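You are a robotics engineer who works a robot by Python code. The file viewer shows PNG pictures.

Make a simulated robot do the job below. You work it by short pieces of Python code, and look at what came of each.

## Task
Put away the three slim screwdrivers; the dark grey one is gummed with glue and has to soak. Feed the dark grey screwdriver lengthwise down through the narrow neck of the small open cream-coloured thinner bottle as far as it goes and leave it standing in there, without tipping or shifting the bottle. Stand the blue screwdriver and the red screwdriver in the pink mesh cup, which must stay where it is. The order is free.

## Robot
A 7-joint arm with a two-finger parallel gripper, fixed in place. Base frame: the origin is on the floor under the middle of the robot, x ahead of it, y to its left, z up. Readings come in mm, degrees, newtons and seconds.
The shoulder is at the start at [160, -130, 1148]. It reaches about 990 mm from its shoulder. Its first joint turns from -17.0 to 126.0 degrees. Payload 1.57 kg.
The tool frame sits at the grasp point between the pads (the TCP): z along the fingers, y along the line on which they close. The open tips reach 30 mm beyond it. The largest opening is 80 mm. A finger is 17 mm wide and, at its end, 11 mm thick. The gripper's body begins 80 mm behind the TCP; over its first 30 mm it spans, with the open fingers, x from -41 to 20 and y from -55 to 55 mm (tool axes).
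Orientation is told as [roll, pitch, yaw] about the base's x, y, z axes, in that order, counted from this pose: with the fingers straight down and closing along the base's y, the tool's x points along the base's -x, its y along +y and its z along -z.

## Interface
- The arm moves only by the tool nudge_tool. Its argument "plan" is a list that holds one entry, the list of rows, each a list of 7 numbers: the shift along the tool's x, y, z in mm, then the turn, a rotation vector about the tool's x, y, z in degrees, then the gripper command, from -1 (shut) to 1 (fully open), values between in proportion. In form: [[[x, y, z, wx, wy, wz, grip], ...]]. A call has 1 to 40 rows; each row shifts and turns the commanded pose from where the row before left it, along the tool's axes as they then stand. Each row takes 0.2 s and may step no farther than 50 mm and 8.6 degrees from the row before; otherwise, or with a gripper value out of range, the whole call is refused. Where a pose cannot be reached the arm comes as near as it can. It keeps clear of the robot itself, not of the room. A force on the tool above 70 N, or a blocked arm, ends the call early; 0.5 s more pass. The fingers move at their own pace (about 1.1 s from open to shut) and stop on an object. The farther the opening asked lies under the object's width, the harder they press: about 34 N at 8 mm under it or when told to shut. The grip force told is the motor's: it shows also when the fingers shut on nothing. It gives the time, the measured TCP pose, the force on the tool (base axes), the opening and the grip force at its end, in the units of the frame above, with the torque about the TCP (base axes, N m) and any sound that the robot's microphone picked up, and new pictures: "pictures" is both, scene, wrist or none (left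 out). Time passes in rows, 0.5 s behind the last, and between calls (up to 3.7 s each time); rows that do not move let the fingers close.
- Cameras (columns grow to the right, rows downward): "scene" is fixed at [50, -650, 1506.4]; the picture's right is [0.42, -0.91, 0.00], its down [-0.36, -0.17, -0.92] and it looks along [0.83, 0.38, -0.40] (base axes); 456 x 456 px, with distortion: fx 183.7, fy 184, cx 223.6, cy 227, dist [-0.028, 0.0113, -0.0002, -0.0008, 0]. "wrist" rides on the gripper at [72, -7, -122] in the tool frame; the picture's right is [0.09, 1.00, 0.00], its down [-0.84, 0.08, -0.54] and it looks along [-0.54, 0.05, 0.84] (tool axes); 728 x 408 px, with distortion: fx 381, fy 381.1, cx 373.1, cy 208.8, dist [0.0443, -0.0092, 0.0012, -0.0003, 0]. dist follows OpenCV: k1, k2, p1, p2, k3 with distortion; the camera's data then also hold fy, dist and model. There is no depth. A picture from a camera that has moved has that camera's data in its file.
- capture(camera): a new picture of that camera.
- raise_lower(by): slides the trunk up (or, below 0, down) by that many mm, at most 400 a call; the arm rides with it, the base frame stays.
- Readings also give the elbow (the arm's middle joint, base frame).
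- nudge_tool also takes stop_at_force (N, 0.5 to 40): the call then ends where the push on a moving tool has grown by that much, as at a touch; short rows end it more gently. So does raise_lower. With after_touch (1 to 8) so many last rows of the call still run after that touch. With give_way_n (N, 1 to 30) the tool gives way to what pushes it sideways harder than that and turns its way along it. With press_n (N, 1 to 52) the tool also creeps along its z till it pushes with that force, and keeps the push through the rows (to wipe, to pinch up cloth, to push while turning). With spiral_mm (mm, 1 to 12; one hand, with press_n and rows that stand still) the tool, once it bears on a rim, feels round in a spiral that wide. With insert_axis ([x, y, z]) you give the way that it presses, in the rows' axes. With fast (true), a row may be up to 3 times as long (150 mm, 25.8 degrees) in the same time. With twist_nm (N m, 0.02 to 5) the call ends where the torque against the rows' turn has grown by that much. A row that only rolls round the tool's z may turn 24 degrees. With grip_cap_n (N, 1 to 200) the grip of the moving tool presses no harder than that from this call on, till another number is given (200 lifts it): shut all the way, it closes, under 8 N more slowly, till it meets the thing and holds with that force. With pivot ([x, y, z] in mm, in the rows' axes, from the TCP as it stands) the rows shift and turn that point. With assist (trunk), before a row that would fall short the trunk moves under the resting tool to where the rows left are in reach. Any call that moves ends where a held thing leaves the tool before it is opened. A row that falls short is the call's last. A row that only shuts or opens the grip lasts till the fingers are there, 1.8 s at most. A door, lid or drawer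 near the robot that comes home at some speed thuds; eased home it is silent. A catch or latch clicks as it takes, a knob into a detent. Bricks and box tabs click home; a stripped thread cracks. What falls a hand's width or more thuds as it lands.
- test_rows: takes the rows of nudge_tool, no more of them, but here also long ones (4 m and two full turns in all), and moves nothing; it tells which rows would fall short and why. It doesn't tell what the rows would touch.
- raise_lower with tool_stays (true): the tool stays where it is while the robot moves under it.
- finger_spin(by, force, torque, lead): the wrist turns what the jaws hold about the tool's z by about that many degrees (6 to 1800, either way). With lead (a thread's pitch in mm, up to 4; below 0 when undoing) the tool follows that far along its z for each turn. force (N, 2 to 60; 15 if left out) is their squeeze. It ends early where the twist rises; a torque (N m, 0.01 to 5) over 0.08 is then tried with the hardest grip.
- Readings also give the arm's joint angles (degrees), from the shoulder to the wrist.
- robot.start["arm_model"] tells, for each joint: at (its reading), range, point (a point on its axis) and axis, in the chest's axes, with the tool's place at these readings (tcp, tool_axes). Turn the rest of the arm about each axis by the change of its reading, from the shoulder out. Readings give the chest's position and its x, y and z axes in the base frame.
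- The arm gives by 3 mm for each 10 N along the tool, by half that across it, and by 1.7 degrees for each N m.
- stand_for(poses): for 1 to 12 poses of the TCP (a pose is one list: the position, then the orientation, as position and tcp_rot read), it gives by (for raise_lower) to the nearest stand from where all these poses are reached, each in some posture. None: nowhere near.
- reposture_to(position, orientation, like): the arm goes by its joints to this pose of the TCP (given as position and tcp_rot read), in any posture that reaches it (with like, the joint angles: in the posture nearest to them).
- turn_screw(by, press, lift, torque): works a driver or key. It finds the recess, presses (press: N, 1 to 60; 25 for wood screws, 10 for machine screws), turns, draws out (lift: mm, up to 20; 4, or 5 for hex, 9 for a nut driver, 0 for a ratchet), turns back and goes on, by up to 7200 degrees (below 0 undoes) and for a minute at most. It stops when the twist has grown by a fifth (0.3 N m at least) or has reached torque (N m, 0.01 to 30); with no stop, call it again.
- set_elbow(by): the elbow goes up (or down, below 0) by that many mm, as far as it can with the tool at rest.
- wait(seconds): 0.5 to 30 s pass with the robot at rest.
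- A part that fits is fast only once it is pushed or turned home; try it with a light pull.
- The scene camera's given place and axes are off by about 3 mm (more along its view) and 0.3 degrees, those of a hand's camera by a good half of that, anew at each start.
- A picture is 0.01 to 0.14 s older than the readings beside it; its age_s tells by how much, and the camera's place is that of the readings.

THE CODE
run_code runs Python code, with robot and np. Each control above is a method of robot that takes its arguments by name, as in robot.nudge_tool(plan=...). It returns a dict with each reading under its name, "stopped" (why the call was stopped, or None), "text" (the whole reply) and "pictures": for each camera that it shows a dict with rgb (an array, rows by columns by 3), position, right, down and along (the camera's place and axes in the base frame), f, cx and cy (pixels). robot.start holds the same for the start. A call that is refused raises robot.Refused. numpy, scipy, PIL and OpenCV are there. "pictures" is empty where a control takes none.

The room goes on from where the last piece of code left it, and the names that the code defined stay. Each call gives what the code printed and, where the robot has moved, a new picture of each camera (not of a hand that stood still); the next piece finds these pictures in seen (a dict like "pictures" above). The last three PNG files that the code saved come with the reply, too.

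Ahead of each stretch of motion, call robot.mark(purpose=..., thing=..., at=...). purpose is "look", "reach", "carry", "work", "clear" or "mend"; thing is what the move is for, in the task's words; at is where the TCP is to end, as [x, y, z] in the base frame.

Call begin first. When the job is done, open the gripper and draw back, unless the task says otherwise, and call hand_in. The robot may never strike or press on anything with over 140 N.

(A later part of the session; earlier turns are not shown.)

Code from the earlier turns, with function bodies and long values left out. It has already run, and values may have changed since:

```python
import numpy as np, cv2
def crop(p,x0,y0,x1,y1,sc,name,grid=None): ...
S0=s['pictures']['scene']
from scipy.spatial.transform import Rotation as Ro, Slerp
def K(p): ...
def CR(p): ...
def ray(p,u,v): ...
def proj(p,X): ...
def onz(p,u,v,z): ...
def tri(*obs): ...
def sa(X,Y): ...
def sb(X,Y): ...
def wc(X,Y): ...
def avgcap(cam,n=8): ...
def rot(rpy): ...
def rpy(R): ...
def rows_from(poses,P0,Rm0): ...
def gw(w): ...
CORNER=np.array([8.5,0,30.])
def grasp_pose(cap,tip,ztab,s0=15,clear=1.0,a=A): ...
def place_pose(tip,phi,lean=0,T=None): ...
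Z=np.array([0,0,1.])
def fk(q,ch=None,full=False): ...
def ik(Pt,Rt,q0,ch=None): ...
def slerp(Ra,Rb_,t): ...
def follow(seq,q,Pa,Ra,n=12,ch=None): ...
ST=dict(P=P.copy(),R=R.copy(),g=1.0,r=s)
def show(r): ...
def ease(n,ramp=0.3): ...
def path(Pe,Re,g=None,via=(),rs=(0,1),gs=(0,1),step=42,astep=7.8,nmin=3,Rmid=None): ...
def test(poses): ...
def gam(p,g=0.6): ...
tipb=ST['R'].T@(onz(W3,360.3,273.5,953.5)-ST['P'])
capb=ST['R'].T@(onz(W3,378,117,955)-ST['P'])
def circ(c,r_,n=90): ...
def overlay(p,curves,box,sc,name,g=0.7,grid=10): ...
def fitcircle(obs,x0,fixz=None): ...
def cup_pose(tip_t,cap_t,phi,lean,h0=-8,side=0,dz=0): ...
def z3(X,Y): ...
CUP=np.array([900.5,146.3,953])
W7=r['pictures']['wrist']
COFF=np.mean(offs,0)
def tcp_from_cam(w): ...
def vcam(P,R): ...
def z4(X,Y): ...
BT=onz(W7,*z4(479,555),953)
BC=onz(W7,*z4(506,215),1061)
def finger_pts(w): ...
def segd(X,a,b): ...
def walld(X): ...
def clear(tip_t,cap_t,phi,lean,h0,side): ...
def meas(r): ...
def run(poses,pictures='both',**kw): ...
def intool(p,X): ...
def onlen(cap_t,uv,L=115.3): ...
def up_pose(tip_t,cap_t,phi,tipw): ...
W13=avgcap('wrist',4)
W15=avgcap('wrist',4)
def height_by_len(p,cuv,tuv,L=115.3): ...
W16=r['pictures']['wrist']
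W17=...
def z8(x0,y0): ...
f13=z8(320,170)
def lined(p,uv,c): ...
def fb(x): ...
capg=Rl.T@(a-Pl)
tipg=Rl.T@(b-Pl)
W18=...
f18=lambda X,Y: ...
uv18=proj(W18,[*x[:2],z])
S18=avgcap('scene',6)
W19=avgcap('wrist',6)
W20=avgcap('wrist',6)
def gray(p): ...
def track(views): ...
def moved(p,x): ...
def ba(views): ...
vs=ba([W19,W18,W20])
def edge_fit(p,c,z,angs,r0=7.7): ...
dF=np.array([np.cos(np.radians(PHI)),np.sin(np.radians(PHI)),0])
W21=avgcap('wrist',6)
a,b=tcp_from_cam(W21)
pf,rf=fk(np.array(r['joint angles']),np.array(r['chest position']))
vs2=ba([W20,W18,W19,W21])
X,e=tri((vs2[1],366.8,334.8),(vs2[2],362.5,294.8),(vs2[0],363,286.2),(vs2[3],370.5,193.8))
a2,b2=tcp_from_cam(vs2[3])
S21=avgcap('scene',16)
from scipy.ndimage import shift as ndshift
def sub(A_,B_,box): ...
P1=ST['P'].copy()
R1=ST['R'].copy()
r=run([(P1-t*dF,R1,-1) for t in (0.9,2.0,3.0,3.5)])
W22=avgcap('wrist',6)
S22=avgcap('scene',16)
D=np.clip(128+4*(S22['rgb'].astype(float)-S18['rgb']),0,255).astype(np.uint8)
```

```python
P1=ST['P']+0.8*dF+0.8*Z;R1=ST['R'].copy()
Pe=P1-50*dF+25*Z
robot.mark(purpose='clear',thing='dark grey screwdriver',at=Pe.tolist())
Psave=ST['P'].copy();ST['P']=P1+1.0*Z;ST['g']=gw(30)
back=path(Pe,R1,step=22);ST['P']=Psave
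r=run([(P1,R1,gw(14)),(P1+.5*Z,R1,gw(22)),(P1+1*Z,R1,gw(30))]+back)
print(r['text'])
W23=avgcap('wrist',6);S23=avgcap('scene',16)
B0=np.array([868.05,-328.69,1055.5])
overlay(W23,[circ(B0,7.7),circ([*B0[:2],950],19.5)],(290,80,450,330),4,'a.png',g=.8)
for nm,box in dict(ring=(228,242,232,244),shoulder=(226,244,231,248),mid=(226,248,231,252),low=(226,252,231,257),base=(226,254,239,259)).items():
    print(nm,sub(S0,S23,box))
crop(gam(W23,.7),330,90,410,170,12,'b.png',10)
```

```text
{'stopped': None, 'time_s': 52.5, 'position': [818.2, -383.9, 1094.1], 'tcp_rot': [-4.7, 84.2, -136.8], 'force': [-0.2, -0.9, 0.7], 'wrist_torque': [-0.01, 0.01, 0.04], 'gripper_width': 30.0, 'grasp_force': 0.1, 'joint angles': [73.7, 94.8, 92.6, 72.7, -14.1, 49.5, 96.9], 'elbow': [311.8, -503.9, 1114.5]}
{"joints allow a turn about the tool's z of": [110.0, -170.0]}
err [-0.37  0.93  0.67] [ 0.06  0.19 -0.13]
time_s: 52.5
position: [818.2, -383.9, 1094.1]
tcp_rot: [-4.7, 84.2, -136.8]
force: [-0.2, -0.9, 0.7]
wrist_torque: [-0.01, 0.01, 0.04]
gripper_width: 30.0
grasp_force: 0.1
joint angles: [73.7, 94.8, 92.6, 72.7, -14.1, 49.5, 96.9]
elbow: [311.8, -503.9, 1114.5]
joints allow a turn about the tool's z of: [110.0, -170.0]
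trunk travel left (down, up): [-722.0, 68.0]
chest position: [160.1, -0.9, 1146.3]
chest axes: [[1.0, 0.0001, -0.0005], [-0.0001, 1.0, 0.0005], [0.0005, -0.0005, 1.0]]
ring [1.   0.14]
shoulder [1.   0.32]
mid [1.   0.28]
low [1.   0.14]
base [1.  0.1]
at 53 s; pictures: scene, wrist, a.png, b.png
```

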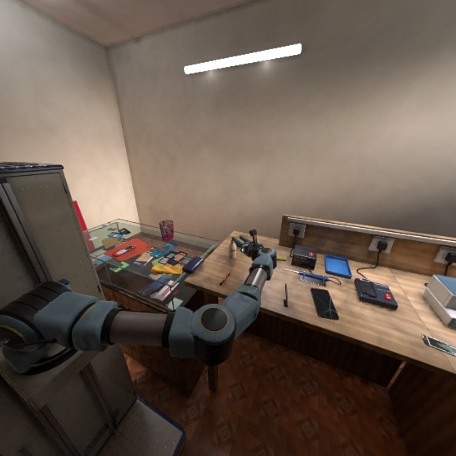

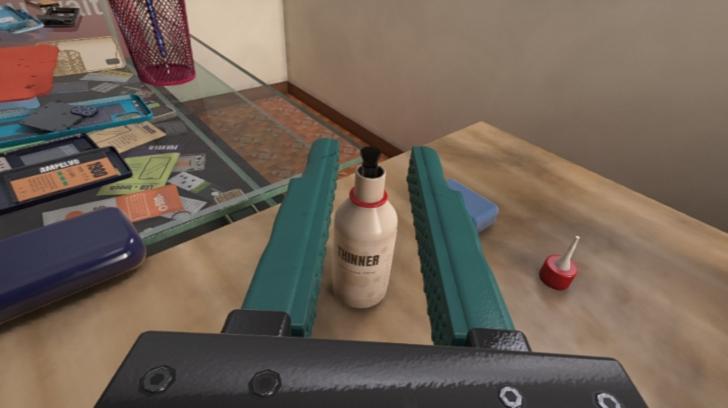

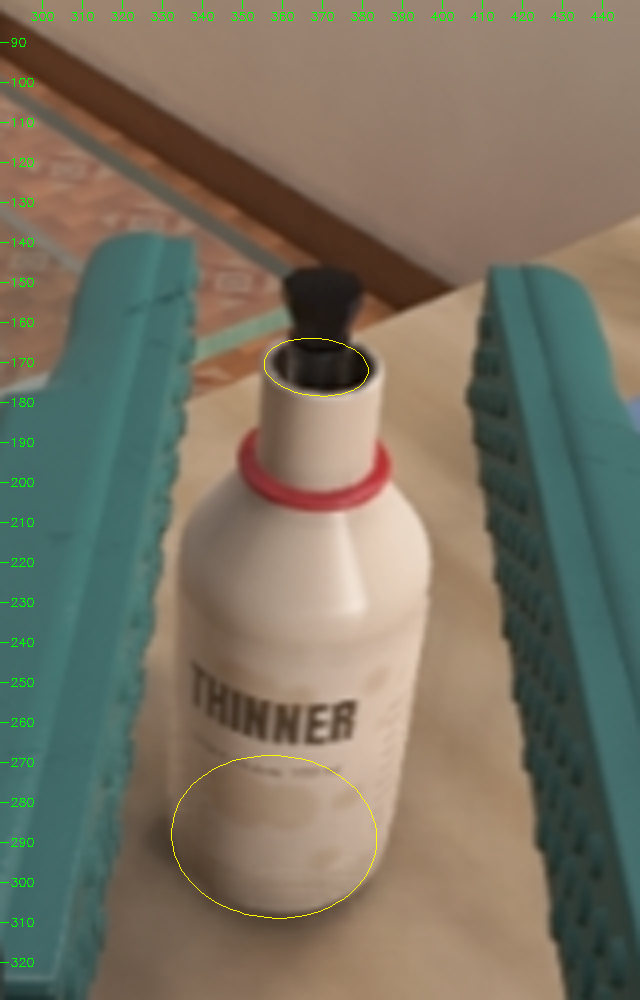

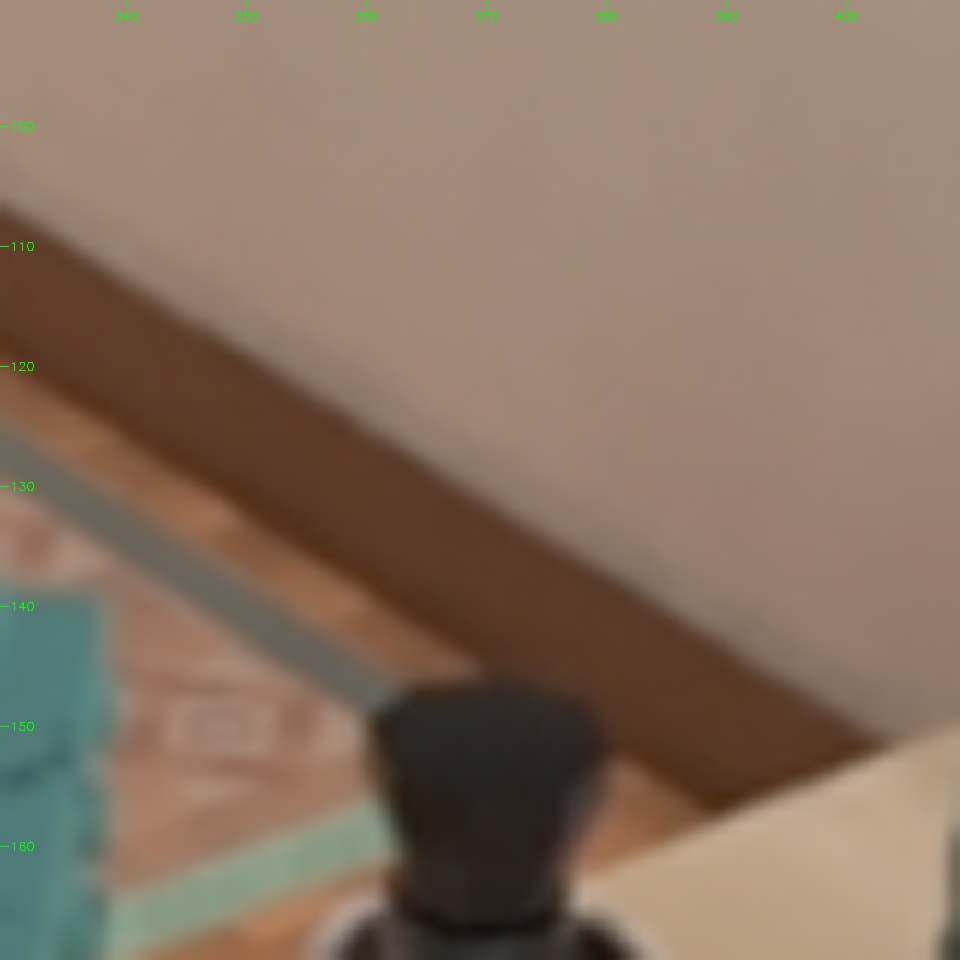

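```python
o_,d_=ray(W23,370.2,150);t=np.dot(B0[:2]-o_[:2],d_[:2])/np.dot(d_[:2],d_[:2]);print('grey cap top',o_+t*d_,'tip z',(o_+t*d_)[2]-115.3)
print('red cap est',onz(W15,343,182,955),onz(W16,341,178,955),onz(W17,345.5,152.5,955),'red body edge',onz(W15,341,285,955))
overlay(S23,[[[632,-368,955]],[[747,-372,955]]],(205,255,245,295),16,'a.png')
overlay(W18,[[BT],[BC]],(100,40,210,160),7,'b.png')
FP=finger_pts(15)
def nominal(a,s0=10.5):
    AX=np.array([-np.cos(np.radians(a)),0,np.sin(np.radians(a))]);UP=np.array([-np.sin(np.radians(a)),0,-np.cos(np.radians(a))])
    return CORNER+3.6*UP+(115.3-s0)*AX,CORNER+4.7*UP-s0*AX
for a in (5,10,13):
    tn,cn=nominal(a)
    for phi in (-30,-45,-60):
        best=max(((round(min(clear(tn,cn,phi,l,h,sd)+[0,0,2,2])+0.2*l,1),l,h,sd) for l in (14,16,18) for h in (-11,-8,-5) for sd in (-11,-9)))
        print(a,phi,best,clear(tn,cn,phi,*best[1:]))
```

```text
grey cap top [ 867.98 -328.63 1069.63] tip z 954.3327776593444
red cap est [ 635.56 -370.17  955.  ] [ 631.82 -370.83  955.  ] [ 635.03 -369.39  955.  ] red body edge [ 704.65 -369.66  955.  ]
5 -30 (np.float64(2.2), 18, -5, -11) [-1.38 12.57  5.03  3.58]
5 -45 (np.float64(2.2), 18, -5, -11) [-1.38 10.89  5.19  3.58]
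5 -60 (np.float64(2.2), 18, -5, -11) [-1.38  7.09  5.19  3.58]
10 -30 (np.float64(4.5), 18, -8, -9) [ 0.92 11.27  2.89  6.99]
10 -45 (np.float64(4.5), 18, -8, -9) [0.92 9.79 2.89 6.99]
10 -60 (np.float64(4.5), 18, -8, -9) [0.92 6.07 2.74 6.99]
13 -30 (np.float64(6.0), 18, -11, -9) [ 2.43 11.18  3.43  9.78]
13 -45 (np.float64(6.0), 18, -11, -9) [2.43 9.94 3.24 9.78]
13 -60 (np.float64(6.0), 18, -11, -9) [2.43 6.38 2.91 9.78]
at 53 s; pictures: a.png, b.png
```

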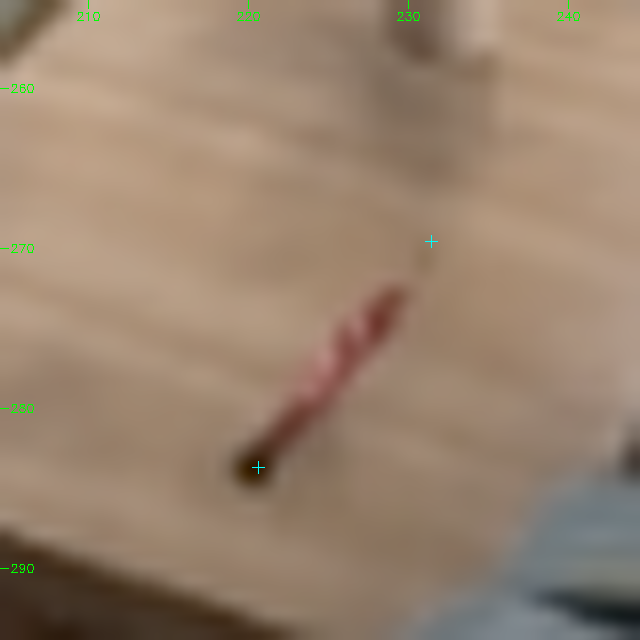

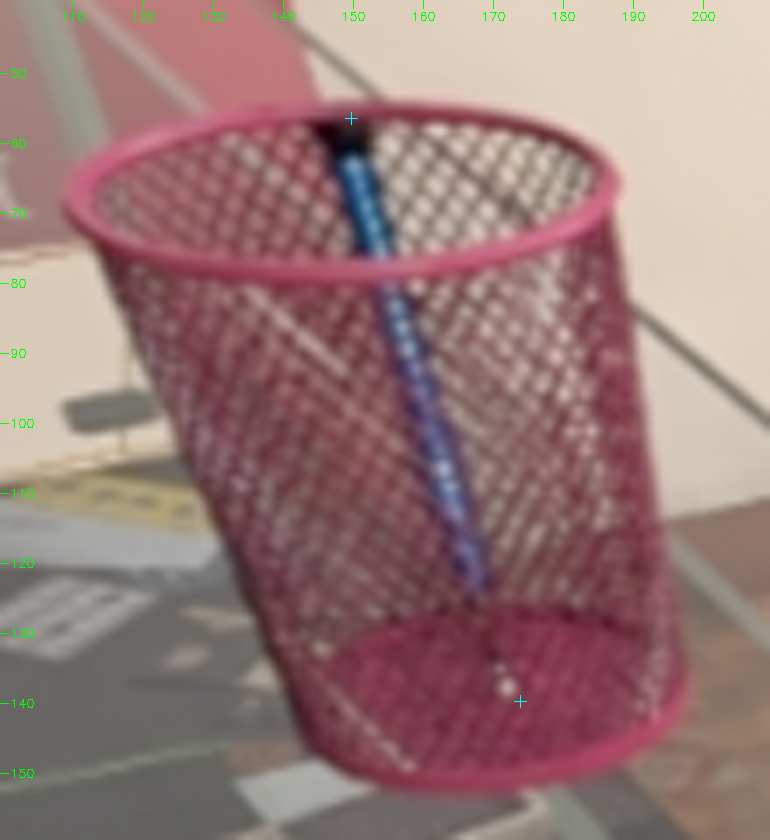

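```python
print(tri((W7,*z4(479,555)),(W18,172.3,138.7)),tri((W7,*z4(506,215)),(W18,148.5,56.5)))
res=[]
for a in (8,11):
    tn,cn=nominal(a)
    for phi in (-10,-25):
        best=max(((round(min(clear(tn,cn,phi,l,h,sd)+[0,0,2,2])+0.15*h,1),l,h,sd) for l in (16,17,18,19,20) for h in (-18,-16,-14,-12) for sd in (-10,-9)))
        print(a,phi,best,clear(tn,cn,phi,*best[1:]))
rcap=np.array([634.,-369,955.3]);rtip=np.array([749,-373.5,954])
AR=10
Pr,Rr=grasp_pose(rcap,rtip,950,a=AR,s0=11,clear=0)
ps=path(Pr+40*Z,Rr,gw(26),via=[ST['P']+[-70,-25,40],Pr+120*Z],rs=(0.0,1.0))
for p,r_,g in ps: print(p.round(),(p+r_@COFF).round(),(p-225*r_[:,2]).round())
test(ps)
```

```text
(array([900.38, 141.34, 955.25]), [0.7, 0.7]) (array([ 909.09,  181.04, 1060.91]), [0.7, 0.7])
8 -10 (np.float64(-1.6), 20, -12, -9) [0.23 9.69 3.46 6.99]
8 -25 (np.float64(-1.6), 20, -12, -9) [ 0.23 10.7   3.46  6.99]
11 -10 (np.float64(-0.2), 19, -12, -9) [ 1.65 10.09  3.64  8.85]
11 -25 (np.float64(-0.2), 19, -12, -9) [ 1.65 10.97  3.63  8.85]
[ 816. -386. 1095.] [ 735. -466. 1180.] [ 669. -554. 1120.]
[ 809. -388. 1099.] [ 731. -468. 1186.] [ 670. -562. 1130.]
[ 799. -390. 1103.] [ 724. -468. 1194.] [ 673. -572. 1144.]
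[ 787. -392. 1106.] [ 715. -468. 1202.] [ 675. -579. 1160.]
[ 776. -393. 1109.] [ 706. -466. 1209.] [ 677. -583. 1176.]
[ 764. -393. 1110.] [ 696. -462. 1214.] [ 678. -585. 1191.]
[ 752. -393. 1111.] [ 685. -458. 1218.] [ 679. -583. 1206.]
[ 740. -392. 1110.] [ 675. -453. 1221.] [ 679. -578. 1221.]
[ 729. -390. 1109.] [ 664. -446. 1222.] [ 679. -571. 1234.]
[ 718. -389. 1106.] [ 653. -440. 1222.] [ 677. -560. 1246.]
[ 707. -387. 1102.] [ 642. -432. 1220.] [ 675. -548. 1256.]
[ 697. -384. 1098.] [ 631. -425. 1217.] [ 672. -533. 1265.]
[ 687. -382. 1092.] [ 620. -417. 1212.] [ 667. -517. 1272.]
[ 679. -380. 1086.] [ 609. -409. 1206.] [ 662. -499. 1276.]
[ 671. -377. 1079.] [ 599. -402. 1198.] [ 656. -480. 1279.]
[ 664. -375. 1071.] [ 589. -395. 1189.] [ 649. -460. 1279.]
[ 658. -373. 1062.] [ 580. -389. 1179.] [ 641. -440. 1276.]
[ 654. -372. 1052.] [ 572. -383. 1167.] [ 633. -419. 1271.]
[ 650. -370. 1041.] [ 565. -378. 1154.] [ 625. -400. 1263.]
[ 649. -370. 1031.] [ 560. -375. 1142.] [ 617. -383. 1253.]
[ 648. -370. 1024.] [ 557. -373. 1132.] [ 611. -372. 1246.]
[ 648. -370. 1021.] [ 556. -373. 1129.] [ 609. -368. 1243.]
22 every row is in reach
at 53 s; pictures: scene, wrist
```

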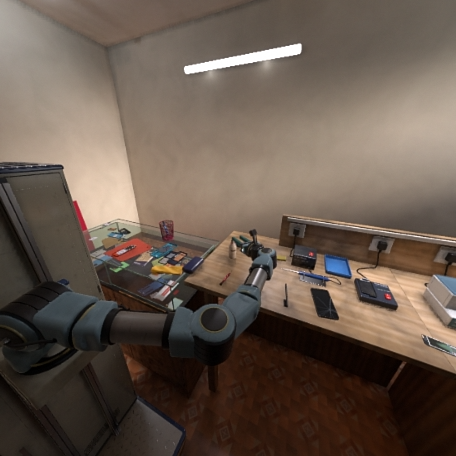

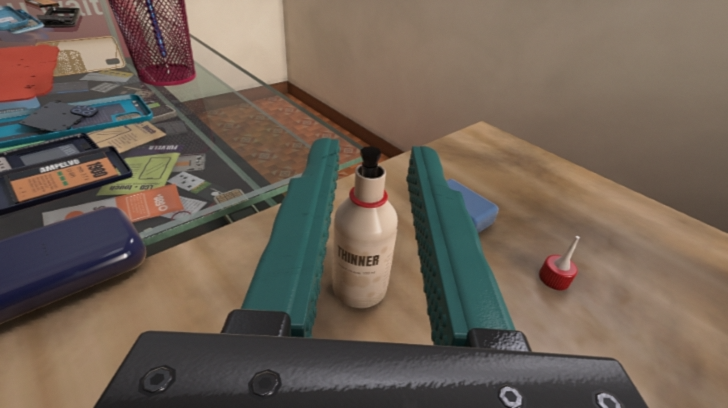

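```python
BT=np.array([900.7,141.5,953]);BC=np.array([909.3,181,1061])
def cup_pose(tip_t,cap_t,phi,lean,h0=-8,side=0,sl=0):
    ax=(tip_t-cap_t)/np.linalg.norm(tip_t-cap_t);a=np.degrees(np.arctan2(ax[2],-ax[0]))
    d=np.array([np.cos(np.radians(phi)),np.sin(np.radians(phi)),0])
    R=Ro.from_rotvec(-sl*d,degrees=True).as_matrix()@rot([0,90-a-lean,phi-180])
    return CUP+h0*d+side*np.cross(Z,d)-R@tip_t,R
def clear(tip_t,cap_t,*args):
    p,R=cup_pose(tip_t,cap_t,*args);F=p+FP@R.T
    ts=np.linspace(0,1,41);S=p+(tip_t+ts[:,None]*(cap_t-tip_t))@R.T;rad=np.where(ts<0.2,1,4.6)
    B1=BT+0.2*(BC-BT);dz=np.arange(0,120,4);SS=(S[None]+dz[:,None,None]*Z).reshape(-1,3);rr=np.tile(rad,len(dz))
    sw=min((segd(SS,BT,B1)-rr-1).min(),(segd(SS,B1,BC)-rr-4.6).min());w=walld(F)
    return np.array([w[FP[:,2]>5].min(),w[FP[:,2]<=5].min(),segd(F,BT,BC).min()-5,sw,walld(S[-1:])[0]-5.5])
FP=finger_pts(18);print('blue was',clear(tipb,capb,75,19.5,-8,0,0));FP=finger_pts(15)
for a in (8,10,12):
    tn,cn=nominal(a)
    for phi in (-15,-30):
        best=max(((round(min(clear(tn,cn,phi,l,h,sd,sl)+[0,0,0,2,2])+0.15*h,1),l,h,sd,sl) for l in (17,18,19,20,21) for h in (-14,-12,-10,-8) for sd in (-13,-11,-9) for sl in (2,4,6)))
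        print(a,phi,best,clear(tn,cn,phi,*best[1:]))
```

```text
blue was [ 4.49  6.66  2.94 -6.57  5.4 ]
8 -15 (np.float64(1.6), 19, -8, -11, 4) [2.77 3.17 6.   2.63 6.18]
8 -30 (np.float64(1.6), 19, -8, -11, 4) [2.77 3.17 6.05 2.68 6.18]
10 -15 (np.float64(2.9), 19, -10, -11, 4) [4.35 4.45 5.96 2.94 8.15]
10 -30 (np.float64(2.9), 19, -10, -11, 4) [4.35 4.45 6.1  2.93 8.15]
12 -15 (np.float64(3.7), 19, -12, -11, 4) [ 5.89  5.57  5.88  3.46 10.12]
12 -30 (np.float64(3.7), 20, -14, -11, 4) [ 6.05  5.83  6.01  3.87 10.16]
at 53 s; pictures: none, as the robot has not moved
```

```python
AR=11.5
Pr,Rr=grasp_pose(rcap,rtip,950,a=AR,s0=11,clear=0)
ps=path(Pr+35*Z,Rr,gw(26),via=[ST['P']+[-70,-25,40],Pr+120*Z],rs=(0.0,1.0))
if test(ps):
    robot.mark(purpose='mend',thing='red screwdriver',at=Pr.tolist())
    r=run(ps);W24=avgcap('wrist',4)
    overlay(W24,[[rcap],[rtip]],(300,60,460,280),5,'a.png')
```

```text
22 every row is in reach
{'stopped': None, 'time_s': 57.2, 'position': [646.9, -369.1, 1015.3], 'tcp_rot': [-0.2, -11.9, -2.3], 'force': [0.5, -1.0, -0.2], 'wrist_torque': [-0.02, -0.02, 0.01], 'gripper_width': 27.1, 'grasp_force': 0.0, 'joint angles': [79.5, 71.4, 87.7, 108.6, -79.3, 71.9, 31.2], 'elbow': [268.4, -500.2, 1272.7]}
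{"joints allow a turn about the tool's z of": [240.0, -200.0]}
err [-0.59 -0.56 -0.73] [-0.2  -0.35 -0.05]
at 57 s; pictures: scene, wrist, a.png
```

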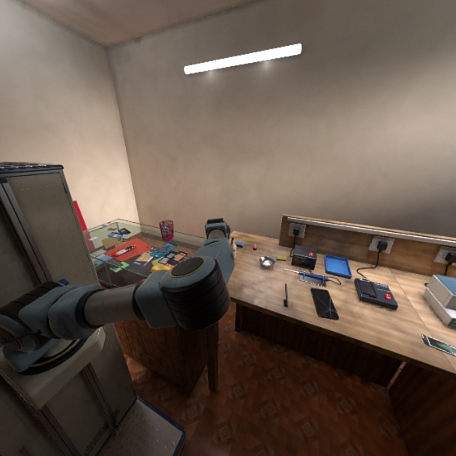

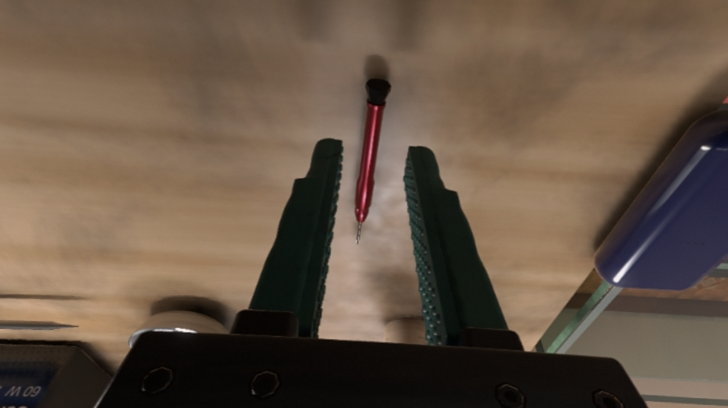

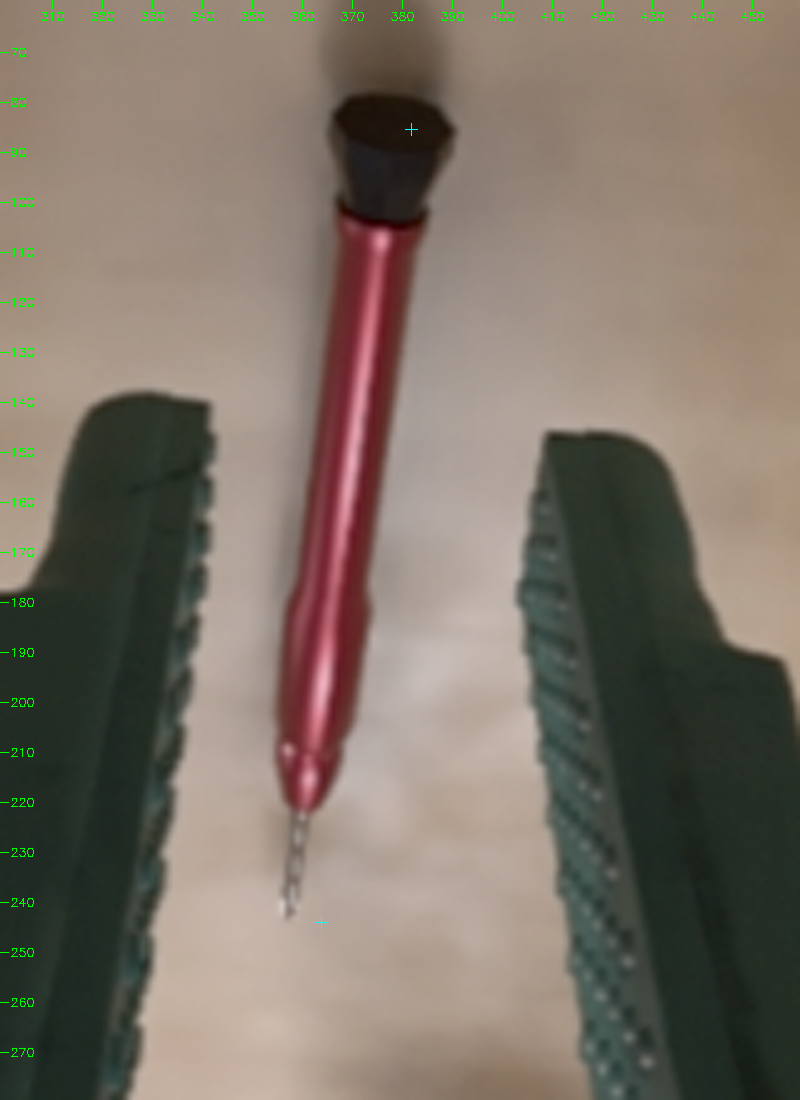

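```python
rcap=onz(W24,378,84.3,954.8);rtip=onz(W24,357,243,953.6);print(rcap,rtip,np.linalg.norm(rcap-rtip))
ST['P'][:2]=tcp_from_cam(W24)[0][:2]
Pr,Rr=grasp_pose(rcap,rtip,950,a=AR,s0=10.7,clear=-0.3)
ps=path(Pr,Rr,via=[Pr+15*Z],step=8)
robot.mark(purpose='mend',thing='red screwdriver',at=Pr.tolist())
r=run(ps,stop_at_force=3,pictures='wrist');W25=r['pictures']['wrist']
print('corner',ST['P']+ST['R']@CORNER)
crop(gam(W25),280,80,480,320,4,'a.png',10)
if (ST['P']+ST['R']@CORNER)[2]<952:
    r=run([(ST['P'],ST['R'],gw(16)),(ST['P'],ST['R'],-1)],grip_cap_n=24);W26=r['pictures']['wrist']
    crop(gam(W26),280,80,480,320,4,'b.png',10)
```

```text
[ 633.89 -370.76  954.8 ] [ 748.81 -378.07  953.6 ] 115.16557633572563
{'stopped': None, 'time_s': 59.3, 'position': [647.7, -370.4, 982.9], 'tcp_rot': [-0.1, -11.7, -3.7], 'force': [1.7, 0.3, 1.7], 'wrist_torque': [0.0, -0.03, 0.01], 'gripper_width': 27.1, 'grasp_force': 0.4, 'joint angles': [78.8, 73.6, 84.5, 109.5, -82.9, 69.7, 34.1], 'elbow': [271.7, -503.1, 1256.7]}
{"joints allow a turn about the tool's z of": [140.0, -200.0]}
err [0.09 1.32 1.2 ] [-0.05 -0.24 -0.14]
corner [ 644.64 -370.98  950.12]
{'stopped': None, 'time_s': 60.7, 'position': [647.6, -370.4, 982.9], 'tcp_rot': [0.1, -11.4, -3.7], 'force': [0.7, -0.3, 1.5], 'wrist_torque': [-0.05, -0.02, 0.0], 'gripper_width': 9.2, 'grasp_force': 22.1, 'joint angles': [78.8, 74.1, 84.9, 109.3, -83.0, 70.5, 34.0], 'elbow': [273.2, -505.7, 1254.3]}
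{'mean force': [-0.15, -0.01, 2.71], "joints allow a turn about the tool's z of": [140.0, -200.0]}
err [0.78 0.83 0.78] [0.08 0.11 0.05]
at 61 s; pictures: scene, wrist, a.png, b.png
```

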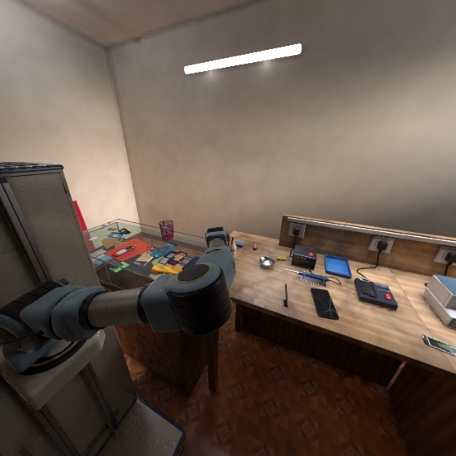

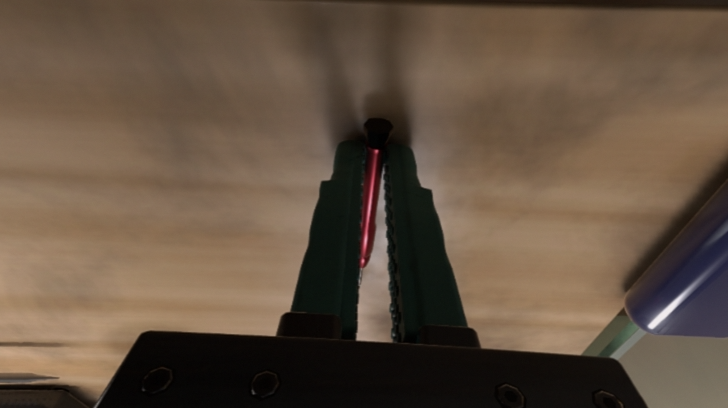

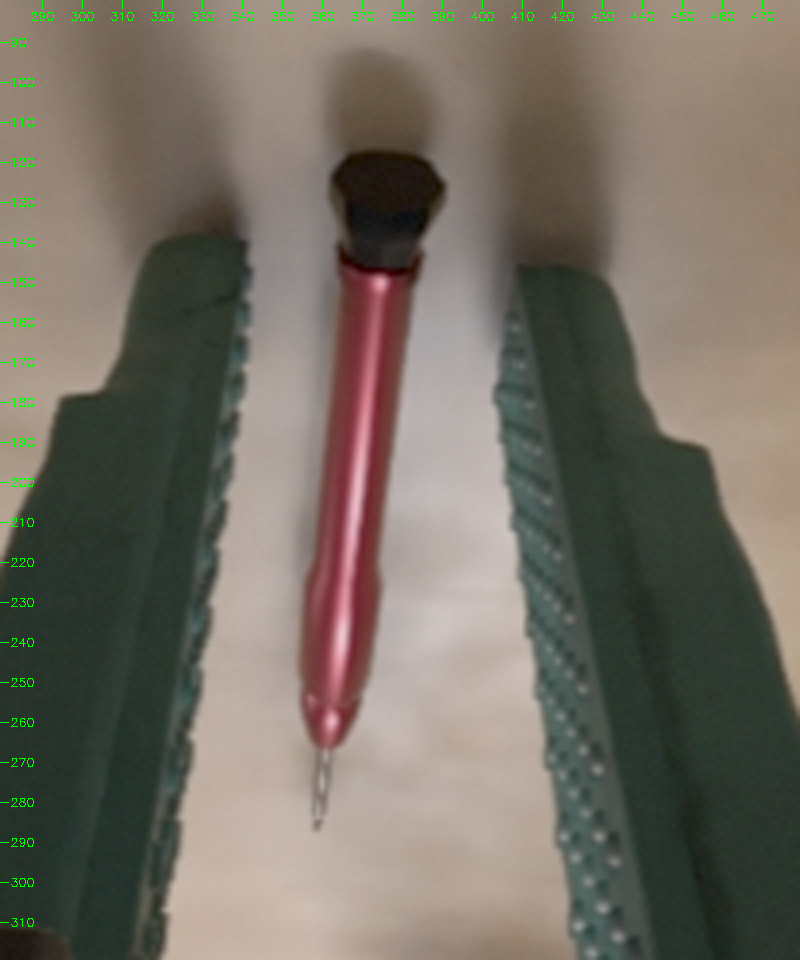

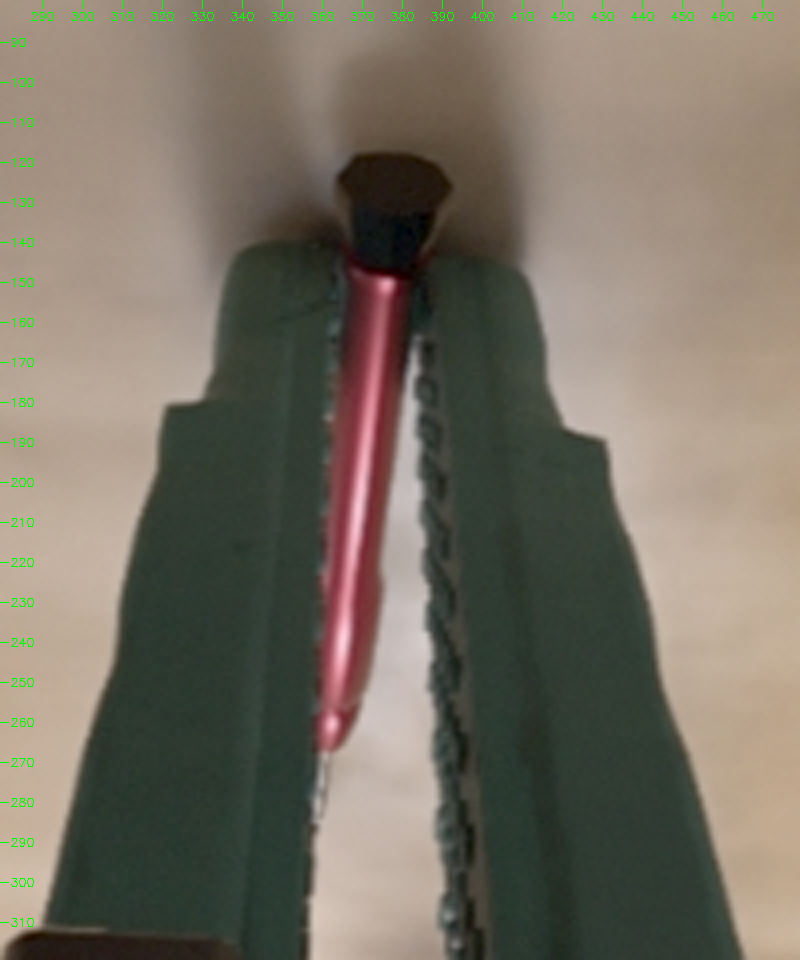

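```python
Rl=rot([0,-AR,0]);Pl=-Rl@CORNER;VL=vcam(Pl,Rl)
a=onz(VL,377.7,125,4.6);b=onz(VL,358,287.5,3.5);capr=Rl.T@(a-Pl);tipr=Rl.T@(b-Pl);print(capr,tipr,np.linalg.norm(a-b))
RA=(-20,19,-11.5,-11,4);print(clear(tipr,capr,*RA))
Pc,Rc=cup_pose(tipr,capr,*RA)
robot.mark(purpose='carry',thing='red screwdriver',at=Pc.tolist())
r=run([(ST['P']+h*Z,ST['R'],-1) for h in (2,7,14,19)]);W27=avgcap('wrist',4)
crop(gam(W27),280,80,480,320,4,'b.png',10)
```

```text
[17.85  0.21 23.4 ] [-95.09  -0.45  47.5 ] 115.47968285538417
[5.27 5.65 6.68 3.43 9.51]
{'stopped': None, 'time_s': 61.9, 'position': [645.8, -371.6, 999.7], 'tcp_rot': [0.2, -11.4, -3.7], 'force': [-1.1, -0.4, -0.4], 'wrist_torque': [-0.01, 0.01, 0.0], 'gripper_width': 9.2, 'grasp_force': 22.1, 'joint angles': [79.2, 72.5, 86.3, 108.9, -80.8, 71.2, 33.2], 'elbow': [271.0, -502.1, 1264.2]}
{"joints allow a turn about the tool's z of": [240.0, -200.0]}
err [-1.23 -0.19 -1.37] [ 0.19  0.09 -0.01]
at 62 s; pictures: scene, wrist, b.png
```

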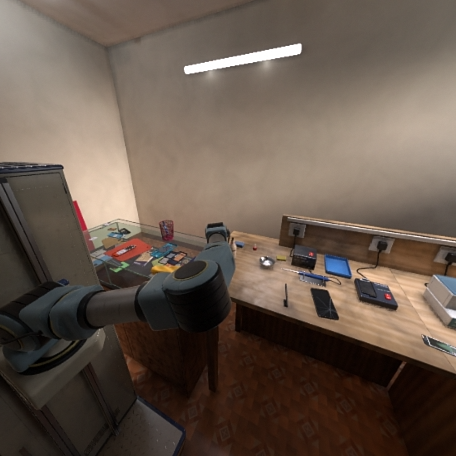

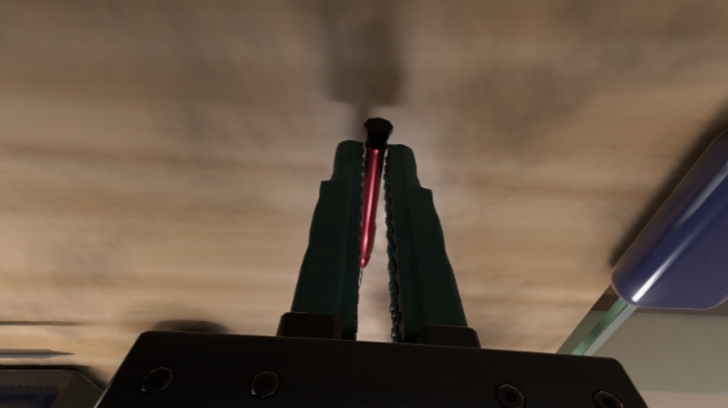

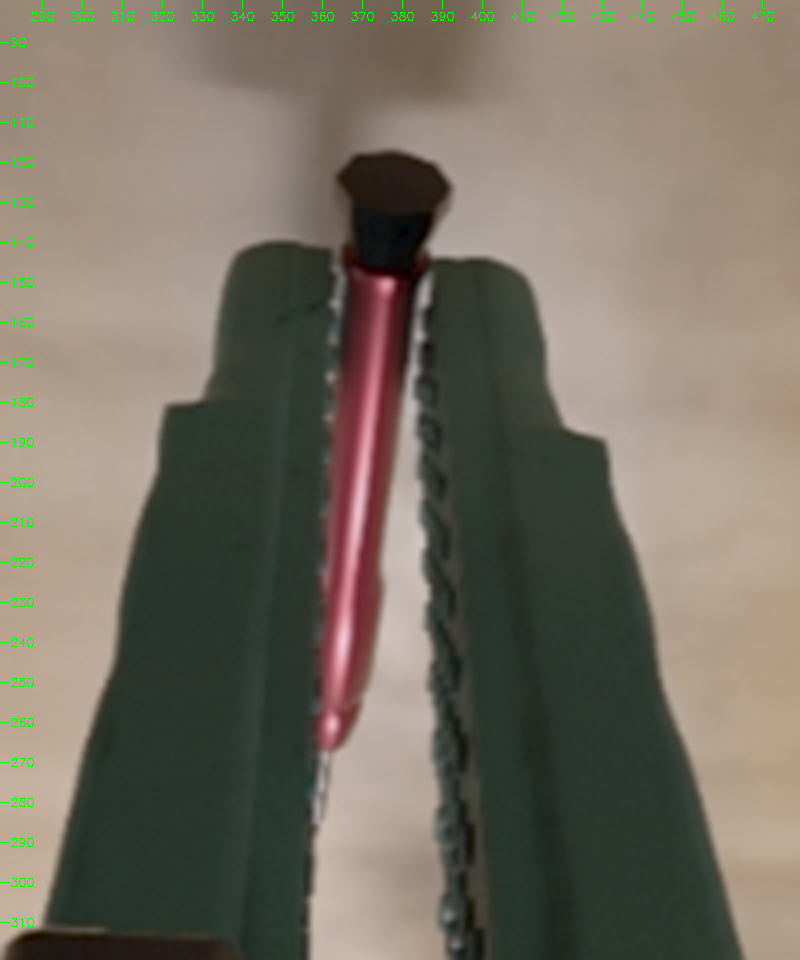

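```python
ps=path(Pc+128*Z,Rc,via=[ST['P']+[0,30,130],Pc+[-130,-160,185]],rs=(0.0,1.0),step=32,astep=7)
tips=np.array([p+r_@tipr for p,r_,g in ps])
print('to bottle',np.linalg.norm(tips[:,:2]-B0[:2],axis=1).min());print(np.c_[tips,np.linalg.norm(tips[:,:2]-CUP[:2],axis=1)].round())
if test(ps+[(Pc,Rc,-1)]):
    robot.mark(purpose='carry',thing='red screwdriver',at=Pc.tolist())
    r=run(ps)
    W28=avgcap('wrist',4)
    cv=[circ([*CUP[:2],1058.2],44),circ([*CUP[:2],951],37.7)]
    a,b=tcp_from_cam(W28)
    overlay(W28,cv+[[a+b@tipr],[a+b@capr],[BT],[BC],[Pc+Rc@tipr]],(200,80,550,408),3,'a.png',grid=20)
```

```text
to bottle 116.4918234568346
[[ 749. -375.  976.  544.]
 [ 749. -367.  984.  536.]
 [ 750. -353.  997.  523.]
 [ 751. -336. 1009.  506.]
 [ 752. -316. 1022.  487.]
 [ 754. -295. 1033.  466.]
 [ 756. -272. 1043.  444.]
 [ 758. -248. 1053.  420.]
 [ 760. -223. 1062.  396.]
 [ 763. -197. 1069.  371.]
 [ 766. -171. 1076.  346.]
 [ 769. -145. 1083.  321.]
 [ 773. -119. 1088.  295.]
 [ 778.  -93. 1092.  270.]
 [ 783.  -67. 1096.  245.]
 [ 789.  -42. 1099.  220.]
 [ 795.  -18. 1101.  196.]
 [ 802.    5. 1102.  173.]
 [ 810.   27. 1102.  150.]
 [ 819.   48. 1102.  129.]
 [ 829.   68. 1100.  107.]
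 [ 839.   86. 1098.   87.]
 [ 851.  103. 1095.   67.]
 [ 863.  118. 1091.   48.]
 [ 875.  131. 1086.   31.]
 [ 883.  138. 1082.   20.]
 [ 887.  141. 1081.   16.]]
28 every row is in reach
{'stopped': None, 'time_s': 68.4, 'position': [897.3, 145.9, 1186.5], 'tcp_rot': [7.7, 58.8, 166.5], 'force': [0.3, 0.2, 0.1], 'wrist_torque': [-0.01, -0.02, -0.01], 'gripper_width': 9.2, 'grasp_force': 21.9, 'joint angles': [-2.9, 60.4, 64.9, 67.3, -112.7, 79.7, -90.7], 'elbow': [515.1, -75.3, 1335.4]}
{"joints allow a turn about the tool's z of": [280.0, -80.0]}
err [ 1.05  0.89 -0.64] [ 0.01 -0.15 -0.14]
at 68 s; pictures: scene, wrist, a.png
```

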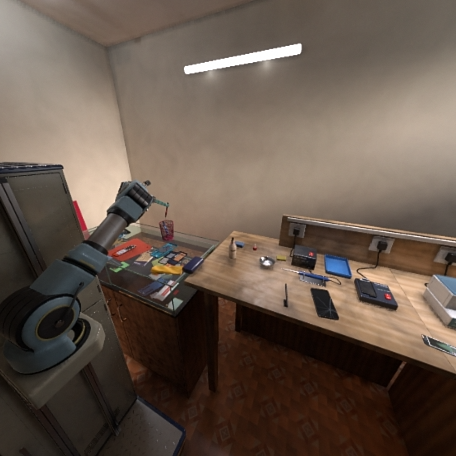

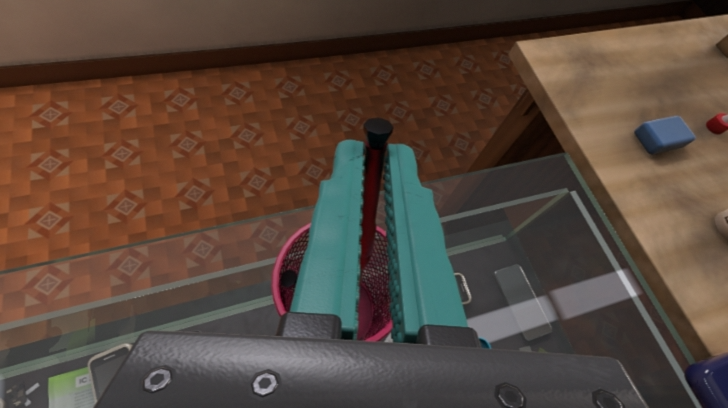

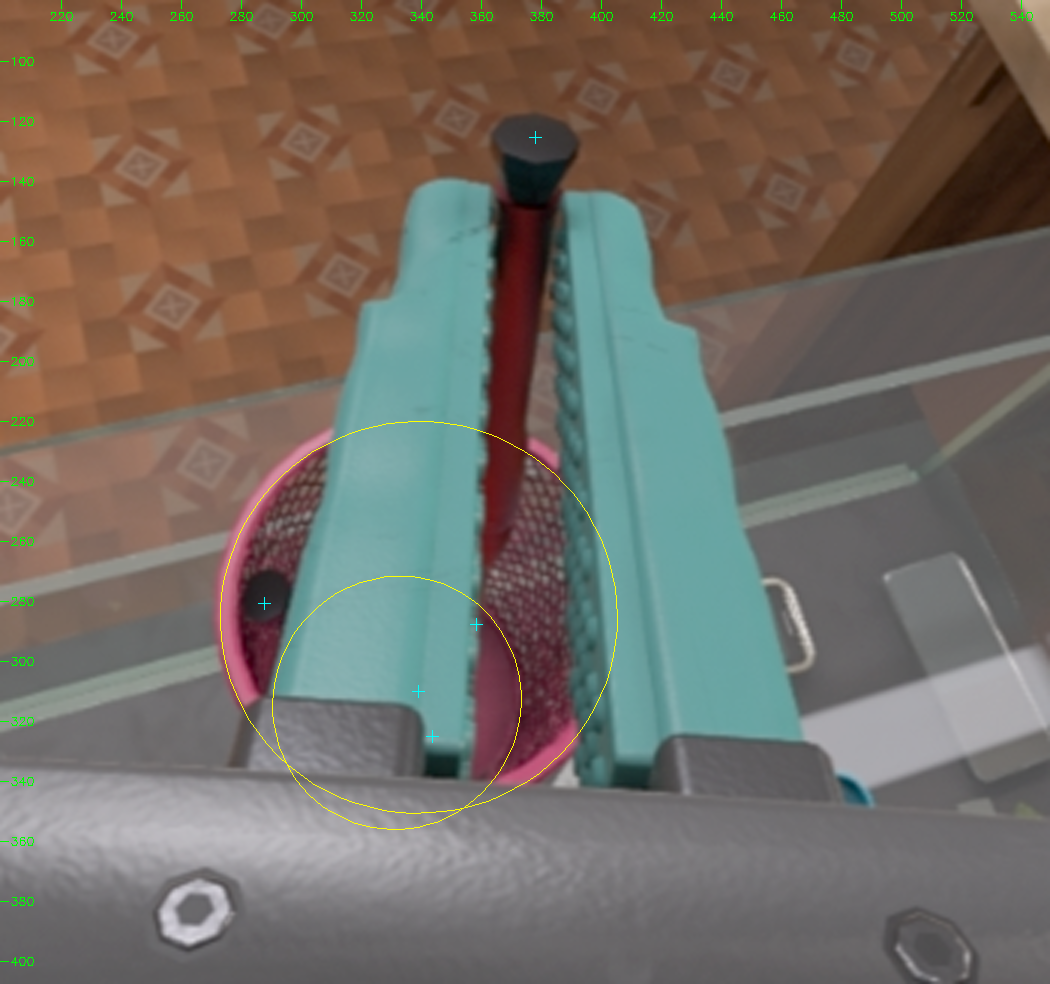

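```python
x,e=fitcircle([(W28,[z3(*p) for p in [(320,438),(262,492),(232,560),(226,620),(243,690),(545,450),(570,735),(520,777)]])],[*CUP[:2],1058.5,44],fixz=1058.5);print(x,e)
sh=np.array([*(x[:2]-CUP[:2]),0]);print(sh)
ST['P'][:2]=tcp_from_cam(W28)[0][:2]
Pc=Pc+sh
robot.mark(purpose='carry',thing='red screwdriver',at=Pc.tolist())
r=run(path(Pc+13*Z,Rc,step=26),pictures='wrist')
if not r['stopped']:
    r=run(path(Pc-0.5*Z,Rc,step=4),stop_at_force=2)
print('tip',ST['P']+ST['R']@tipr)
W29=avgcap('wrist',4);a,b=tcp_from_cam(W29)
overlay(W29,[circ([*x[:2],1058.5],44),[a+b@tipr],[BC+sh]],(200,60,550,388),3,'a.png',grid=20)
```

```text
[ 903.34  145.61 1058.5    44.23] [ 0.18 -0.08 -0.54 -0.13  0.56  0.27 -0.53  0.3 ]
[ 2.17 -1.75  0.  ]
{'stopped': None, 'time_s': 70.1, 'position': [896.9, 143.8, 1067.8], 'tcp_rot': [7.8, 58.8, 166.5], 'force': [-0.8, -1.0, -0.8], 'wrist_torque': [0.0, -0.02, -0.01], 'gripper_width': 9.2, 'grasp_force': 21.5, 'joint angles': [-2.4, 68.3, 61.4, 72.7, -120.4, 78.3, -80.2], 'elbow': [538.1, -80.8, 1279.4]}
{"joints allow a turn about the tool's z of": [280.0, -90.0]}
err [-1.53  0.44 -3.07] [-0.08 -0.07 -0.2 ]
{'stopped': None, 'time_s': 71.4, 'position': [899.1, 142.9, 1059.0], 'tcp_rot': [7.8, 58.7, 167.0], 'force': [0.3, 0.1, -0.1], 'wrist_torque': [0.01, 0.01, 0.01], 'gripper_width': 9.2, 'grasp_force': 21.8, 'joint angles': [-2.2, 68.8, 60.7, 73.2, -120.9, 77.3, -79.5], 'elbow': [543.0, -80.9, 1278.0]}
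{"joints allow a turn about the tool's z of": [270.0, -100.0]}
err [-0.04 -0.85  0.47] [-0.06  0.02  0.33]
tip [888.75 138.85 952.67]
at 71 s; pictures: scene, wrist, a.png
```

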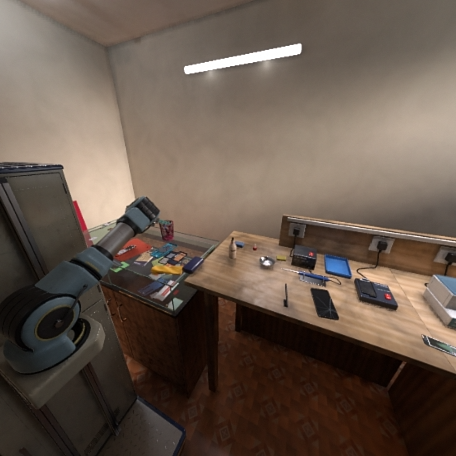

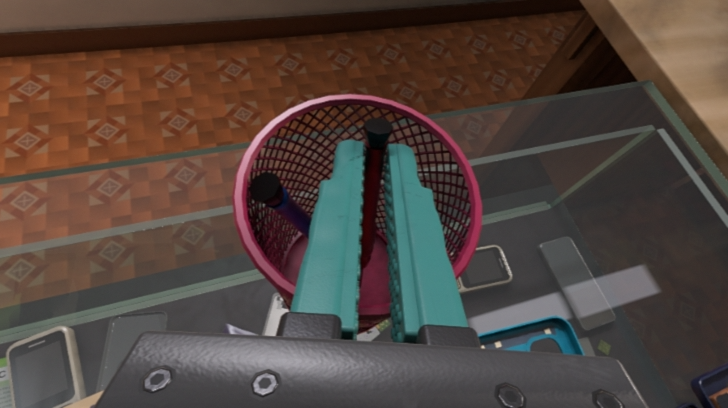

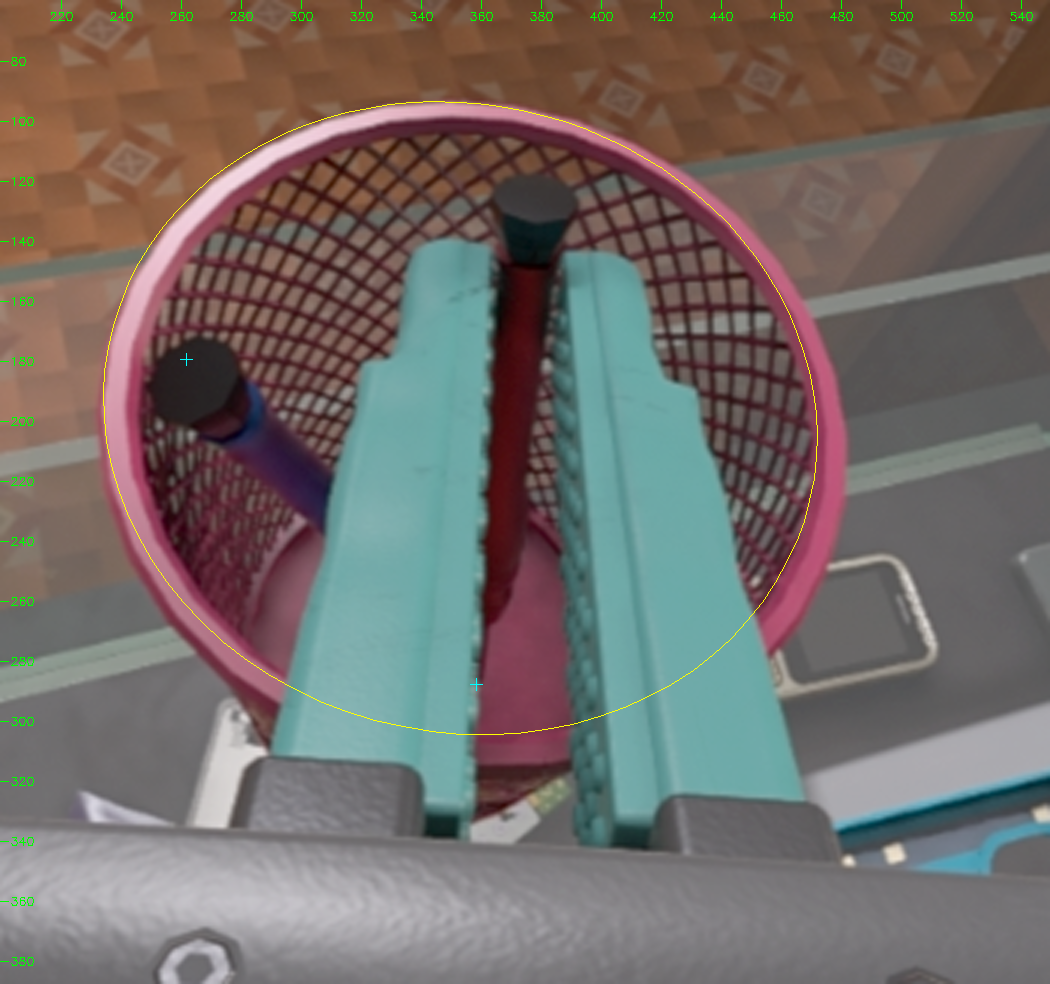

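```python
Psave=ST['P'].copy();P1=ST['P']-1.2*Z;R1=ST['R'].copy()
Pe=P1-85*R1[:,2]+70*Z
robot.mark(purpose='clear',thing='red screwdriver',at=Pe.tolist())
ST['P']=P1;ST['g']=gw(16)
back=path(Pe,R1,gw(70),via=[P1-35*R1[:,2]+12*Z],step=25,gs=(0.55,1.0));ST['P']=Psave
r=run([(P1,R1,-1),(P1,R1,gw(16)),(P1,R1,gw(16))]+back)
print(r['text'])
W30=avgcap('wrist',4);S30=avgcap('scene',16)
overlay(W30,[circ([*CUP[:2],1058.5],44),[BC],[BT]],(250,110,450,330),5,'a.png',grid=20)
crop(S30,140,205,280,305,8,'b.png',10)
```

```text
{'stopped': None, 'time_s': 74.3, 'position': [830.4, 169.2, 1172.4], 'tcp_rot': [8.2, 58.4, 167.5], 'force': [0.6, 0.2, 0.9], 'wrist_torque': [0.01, -0.01, 0.02], 'gripper_width': 69.5, 'grasp_force': 0.1, 'joint angles': [-2.0, 57.7, 67.2, 80.1, -112.1, 85.8, -81.9], 'elbow': [505.4, -82.2, 1349.4]}
{"joints allow a turn about the tool's z of": [280.0, -90.0]}
err [-0.94 -1.02  1.55] [-0.22  0.39  0.28]
time_s: 74.3
position: [830.4, 169.2, 1172.4]
tcp_rot: [8.2, 58.4, 167.5]
force: [0.6, 0.2, 0.9]
wrist_torque: [0.01, -0.01, 0.02]
gripper_width: 69.5
grasp_force: 0.1
joint angles: [-2.0, 57.7, 67.2, 80.1, -112.1, 85.8, -81.9]
elbow: [505.4, -82.2, 1349.4]
joints allow a turn about the tool's z of: [280.0, -90.0]
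trunk travel left (down, up): [-722.0, 68.0]
chest position: [161.0, 0.6, 1147.2]
chest axes: [[1.0, 0.0, -0.0006], [0.0, 1.0, -0.0005], [0.0006, 0.0005, 1.0]]
at 74 s; pictures: scene, wrist, a.png, b.png
```

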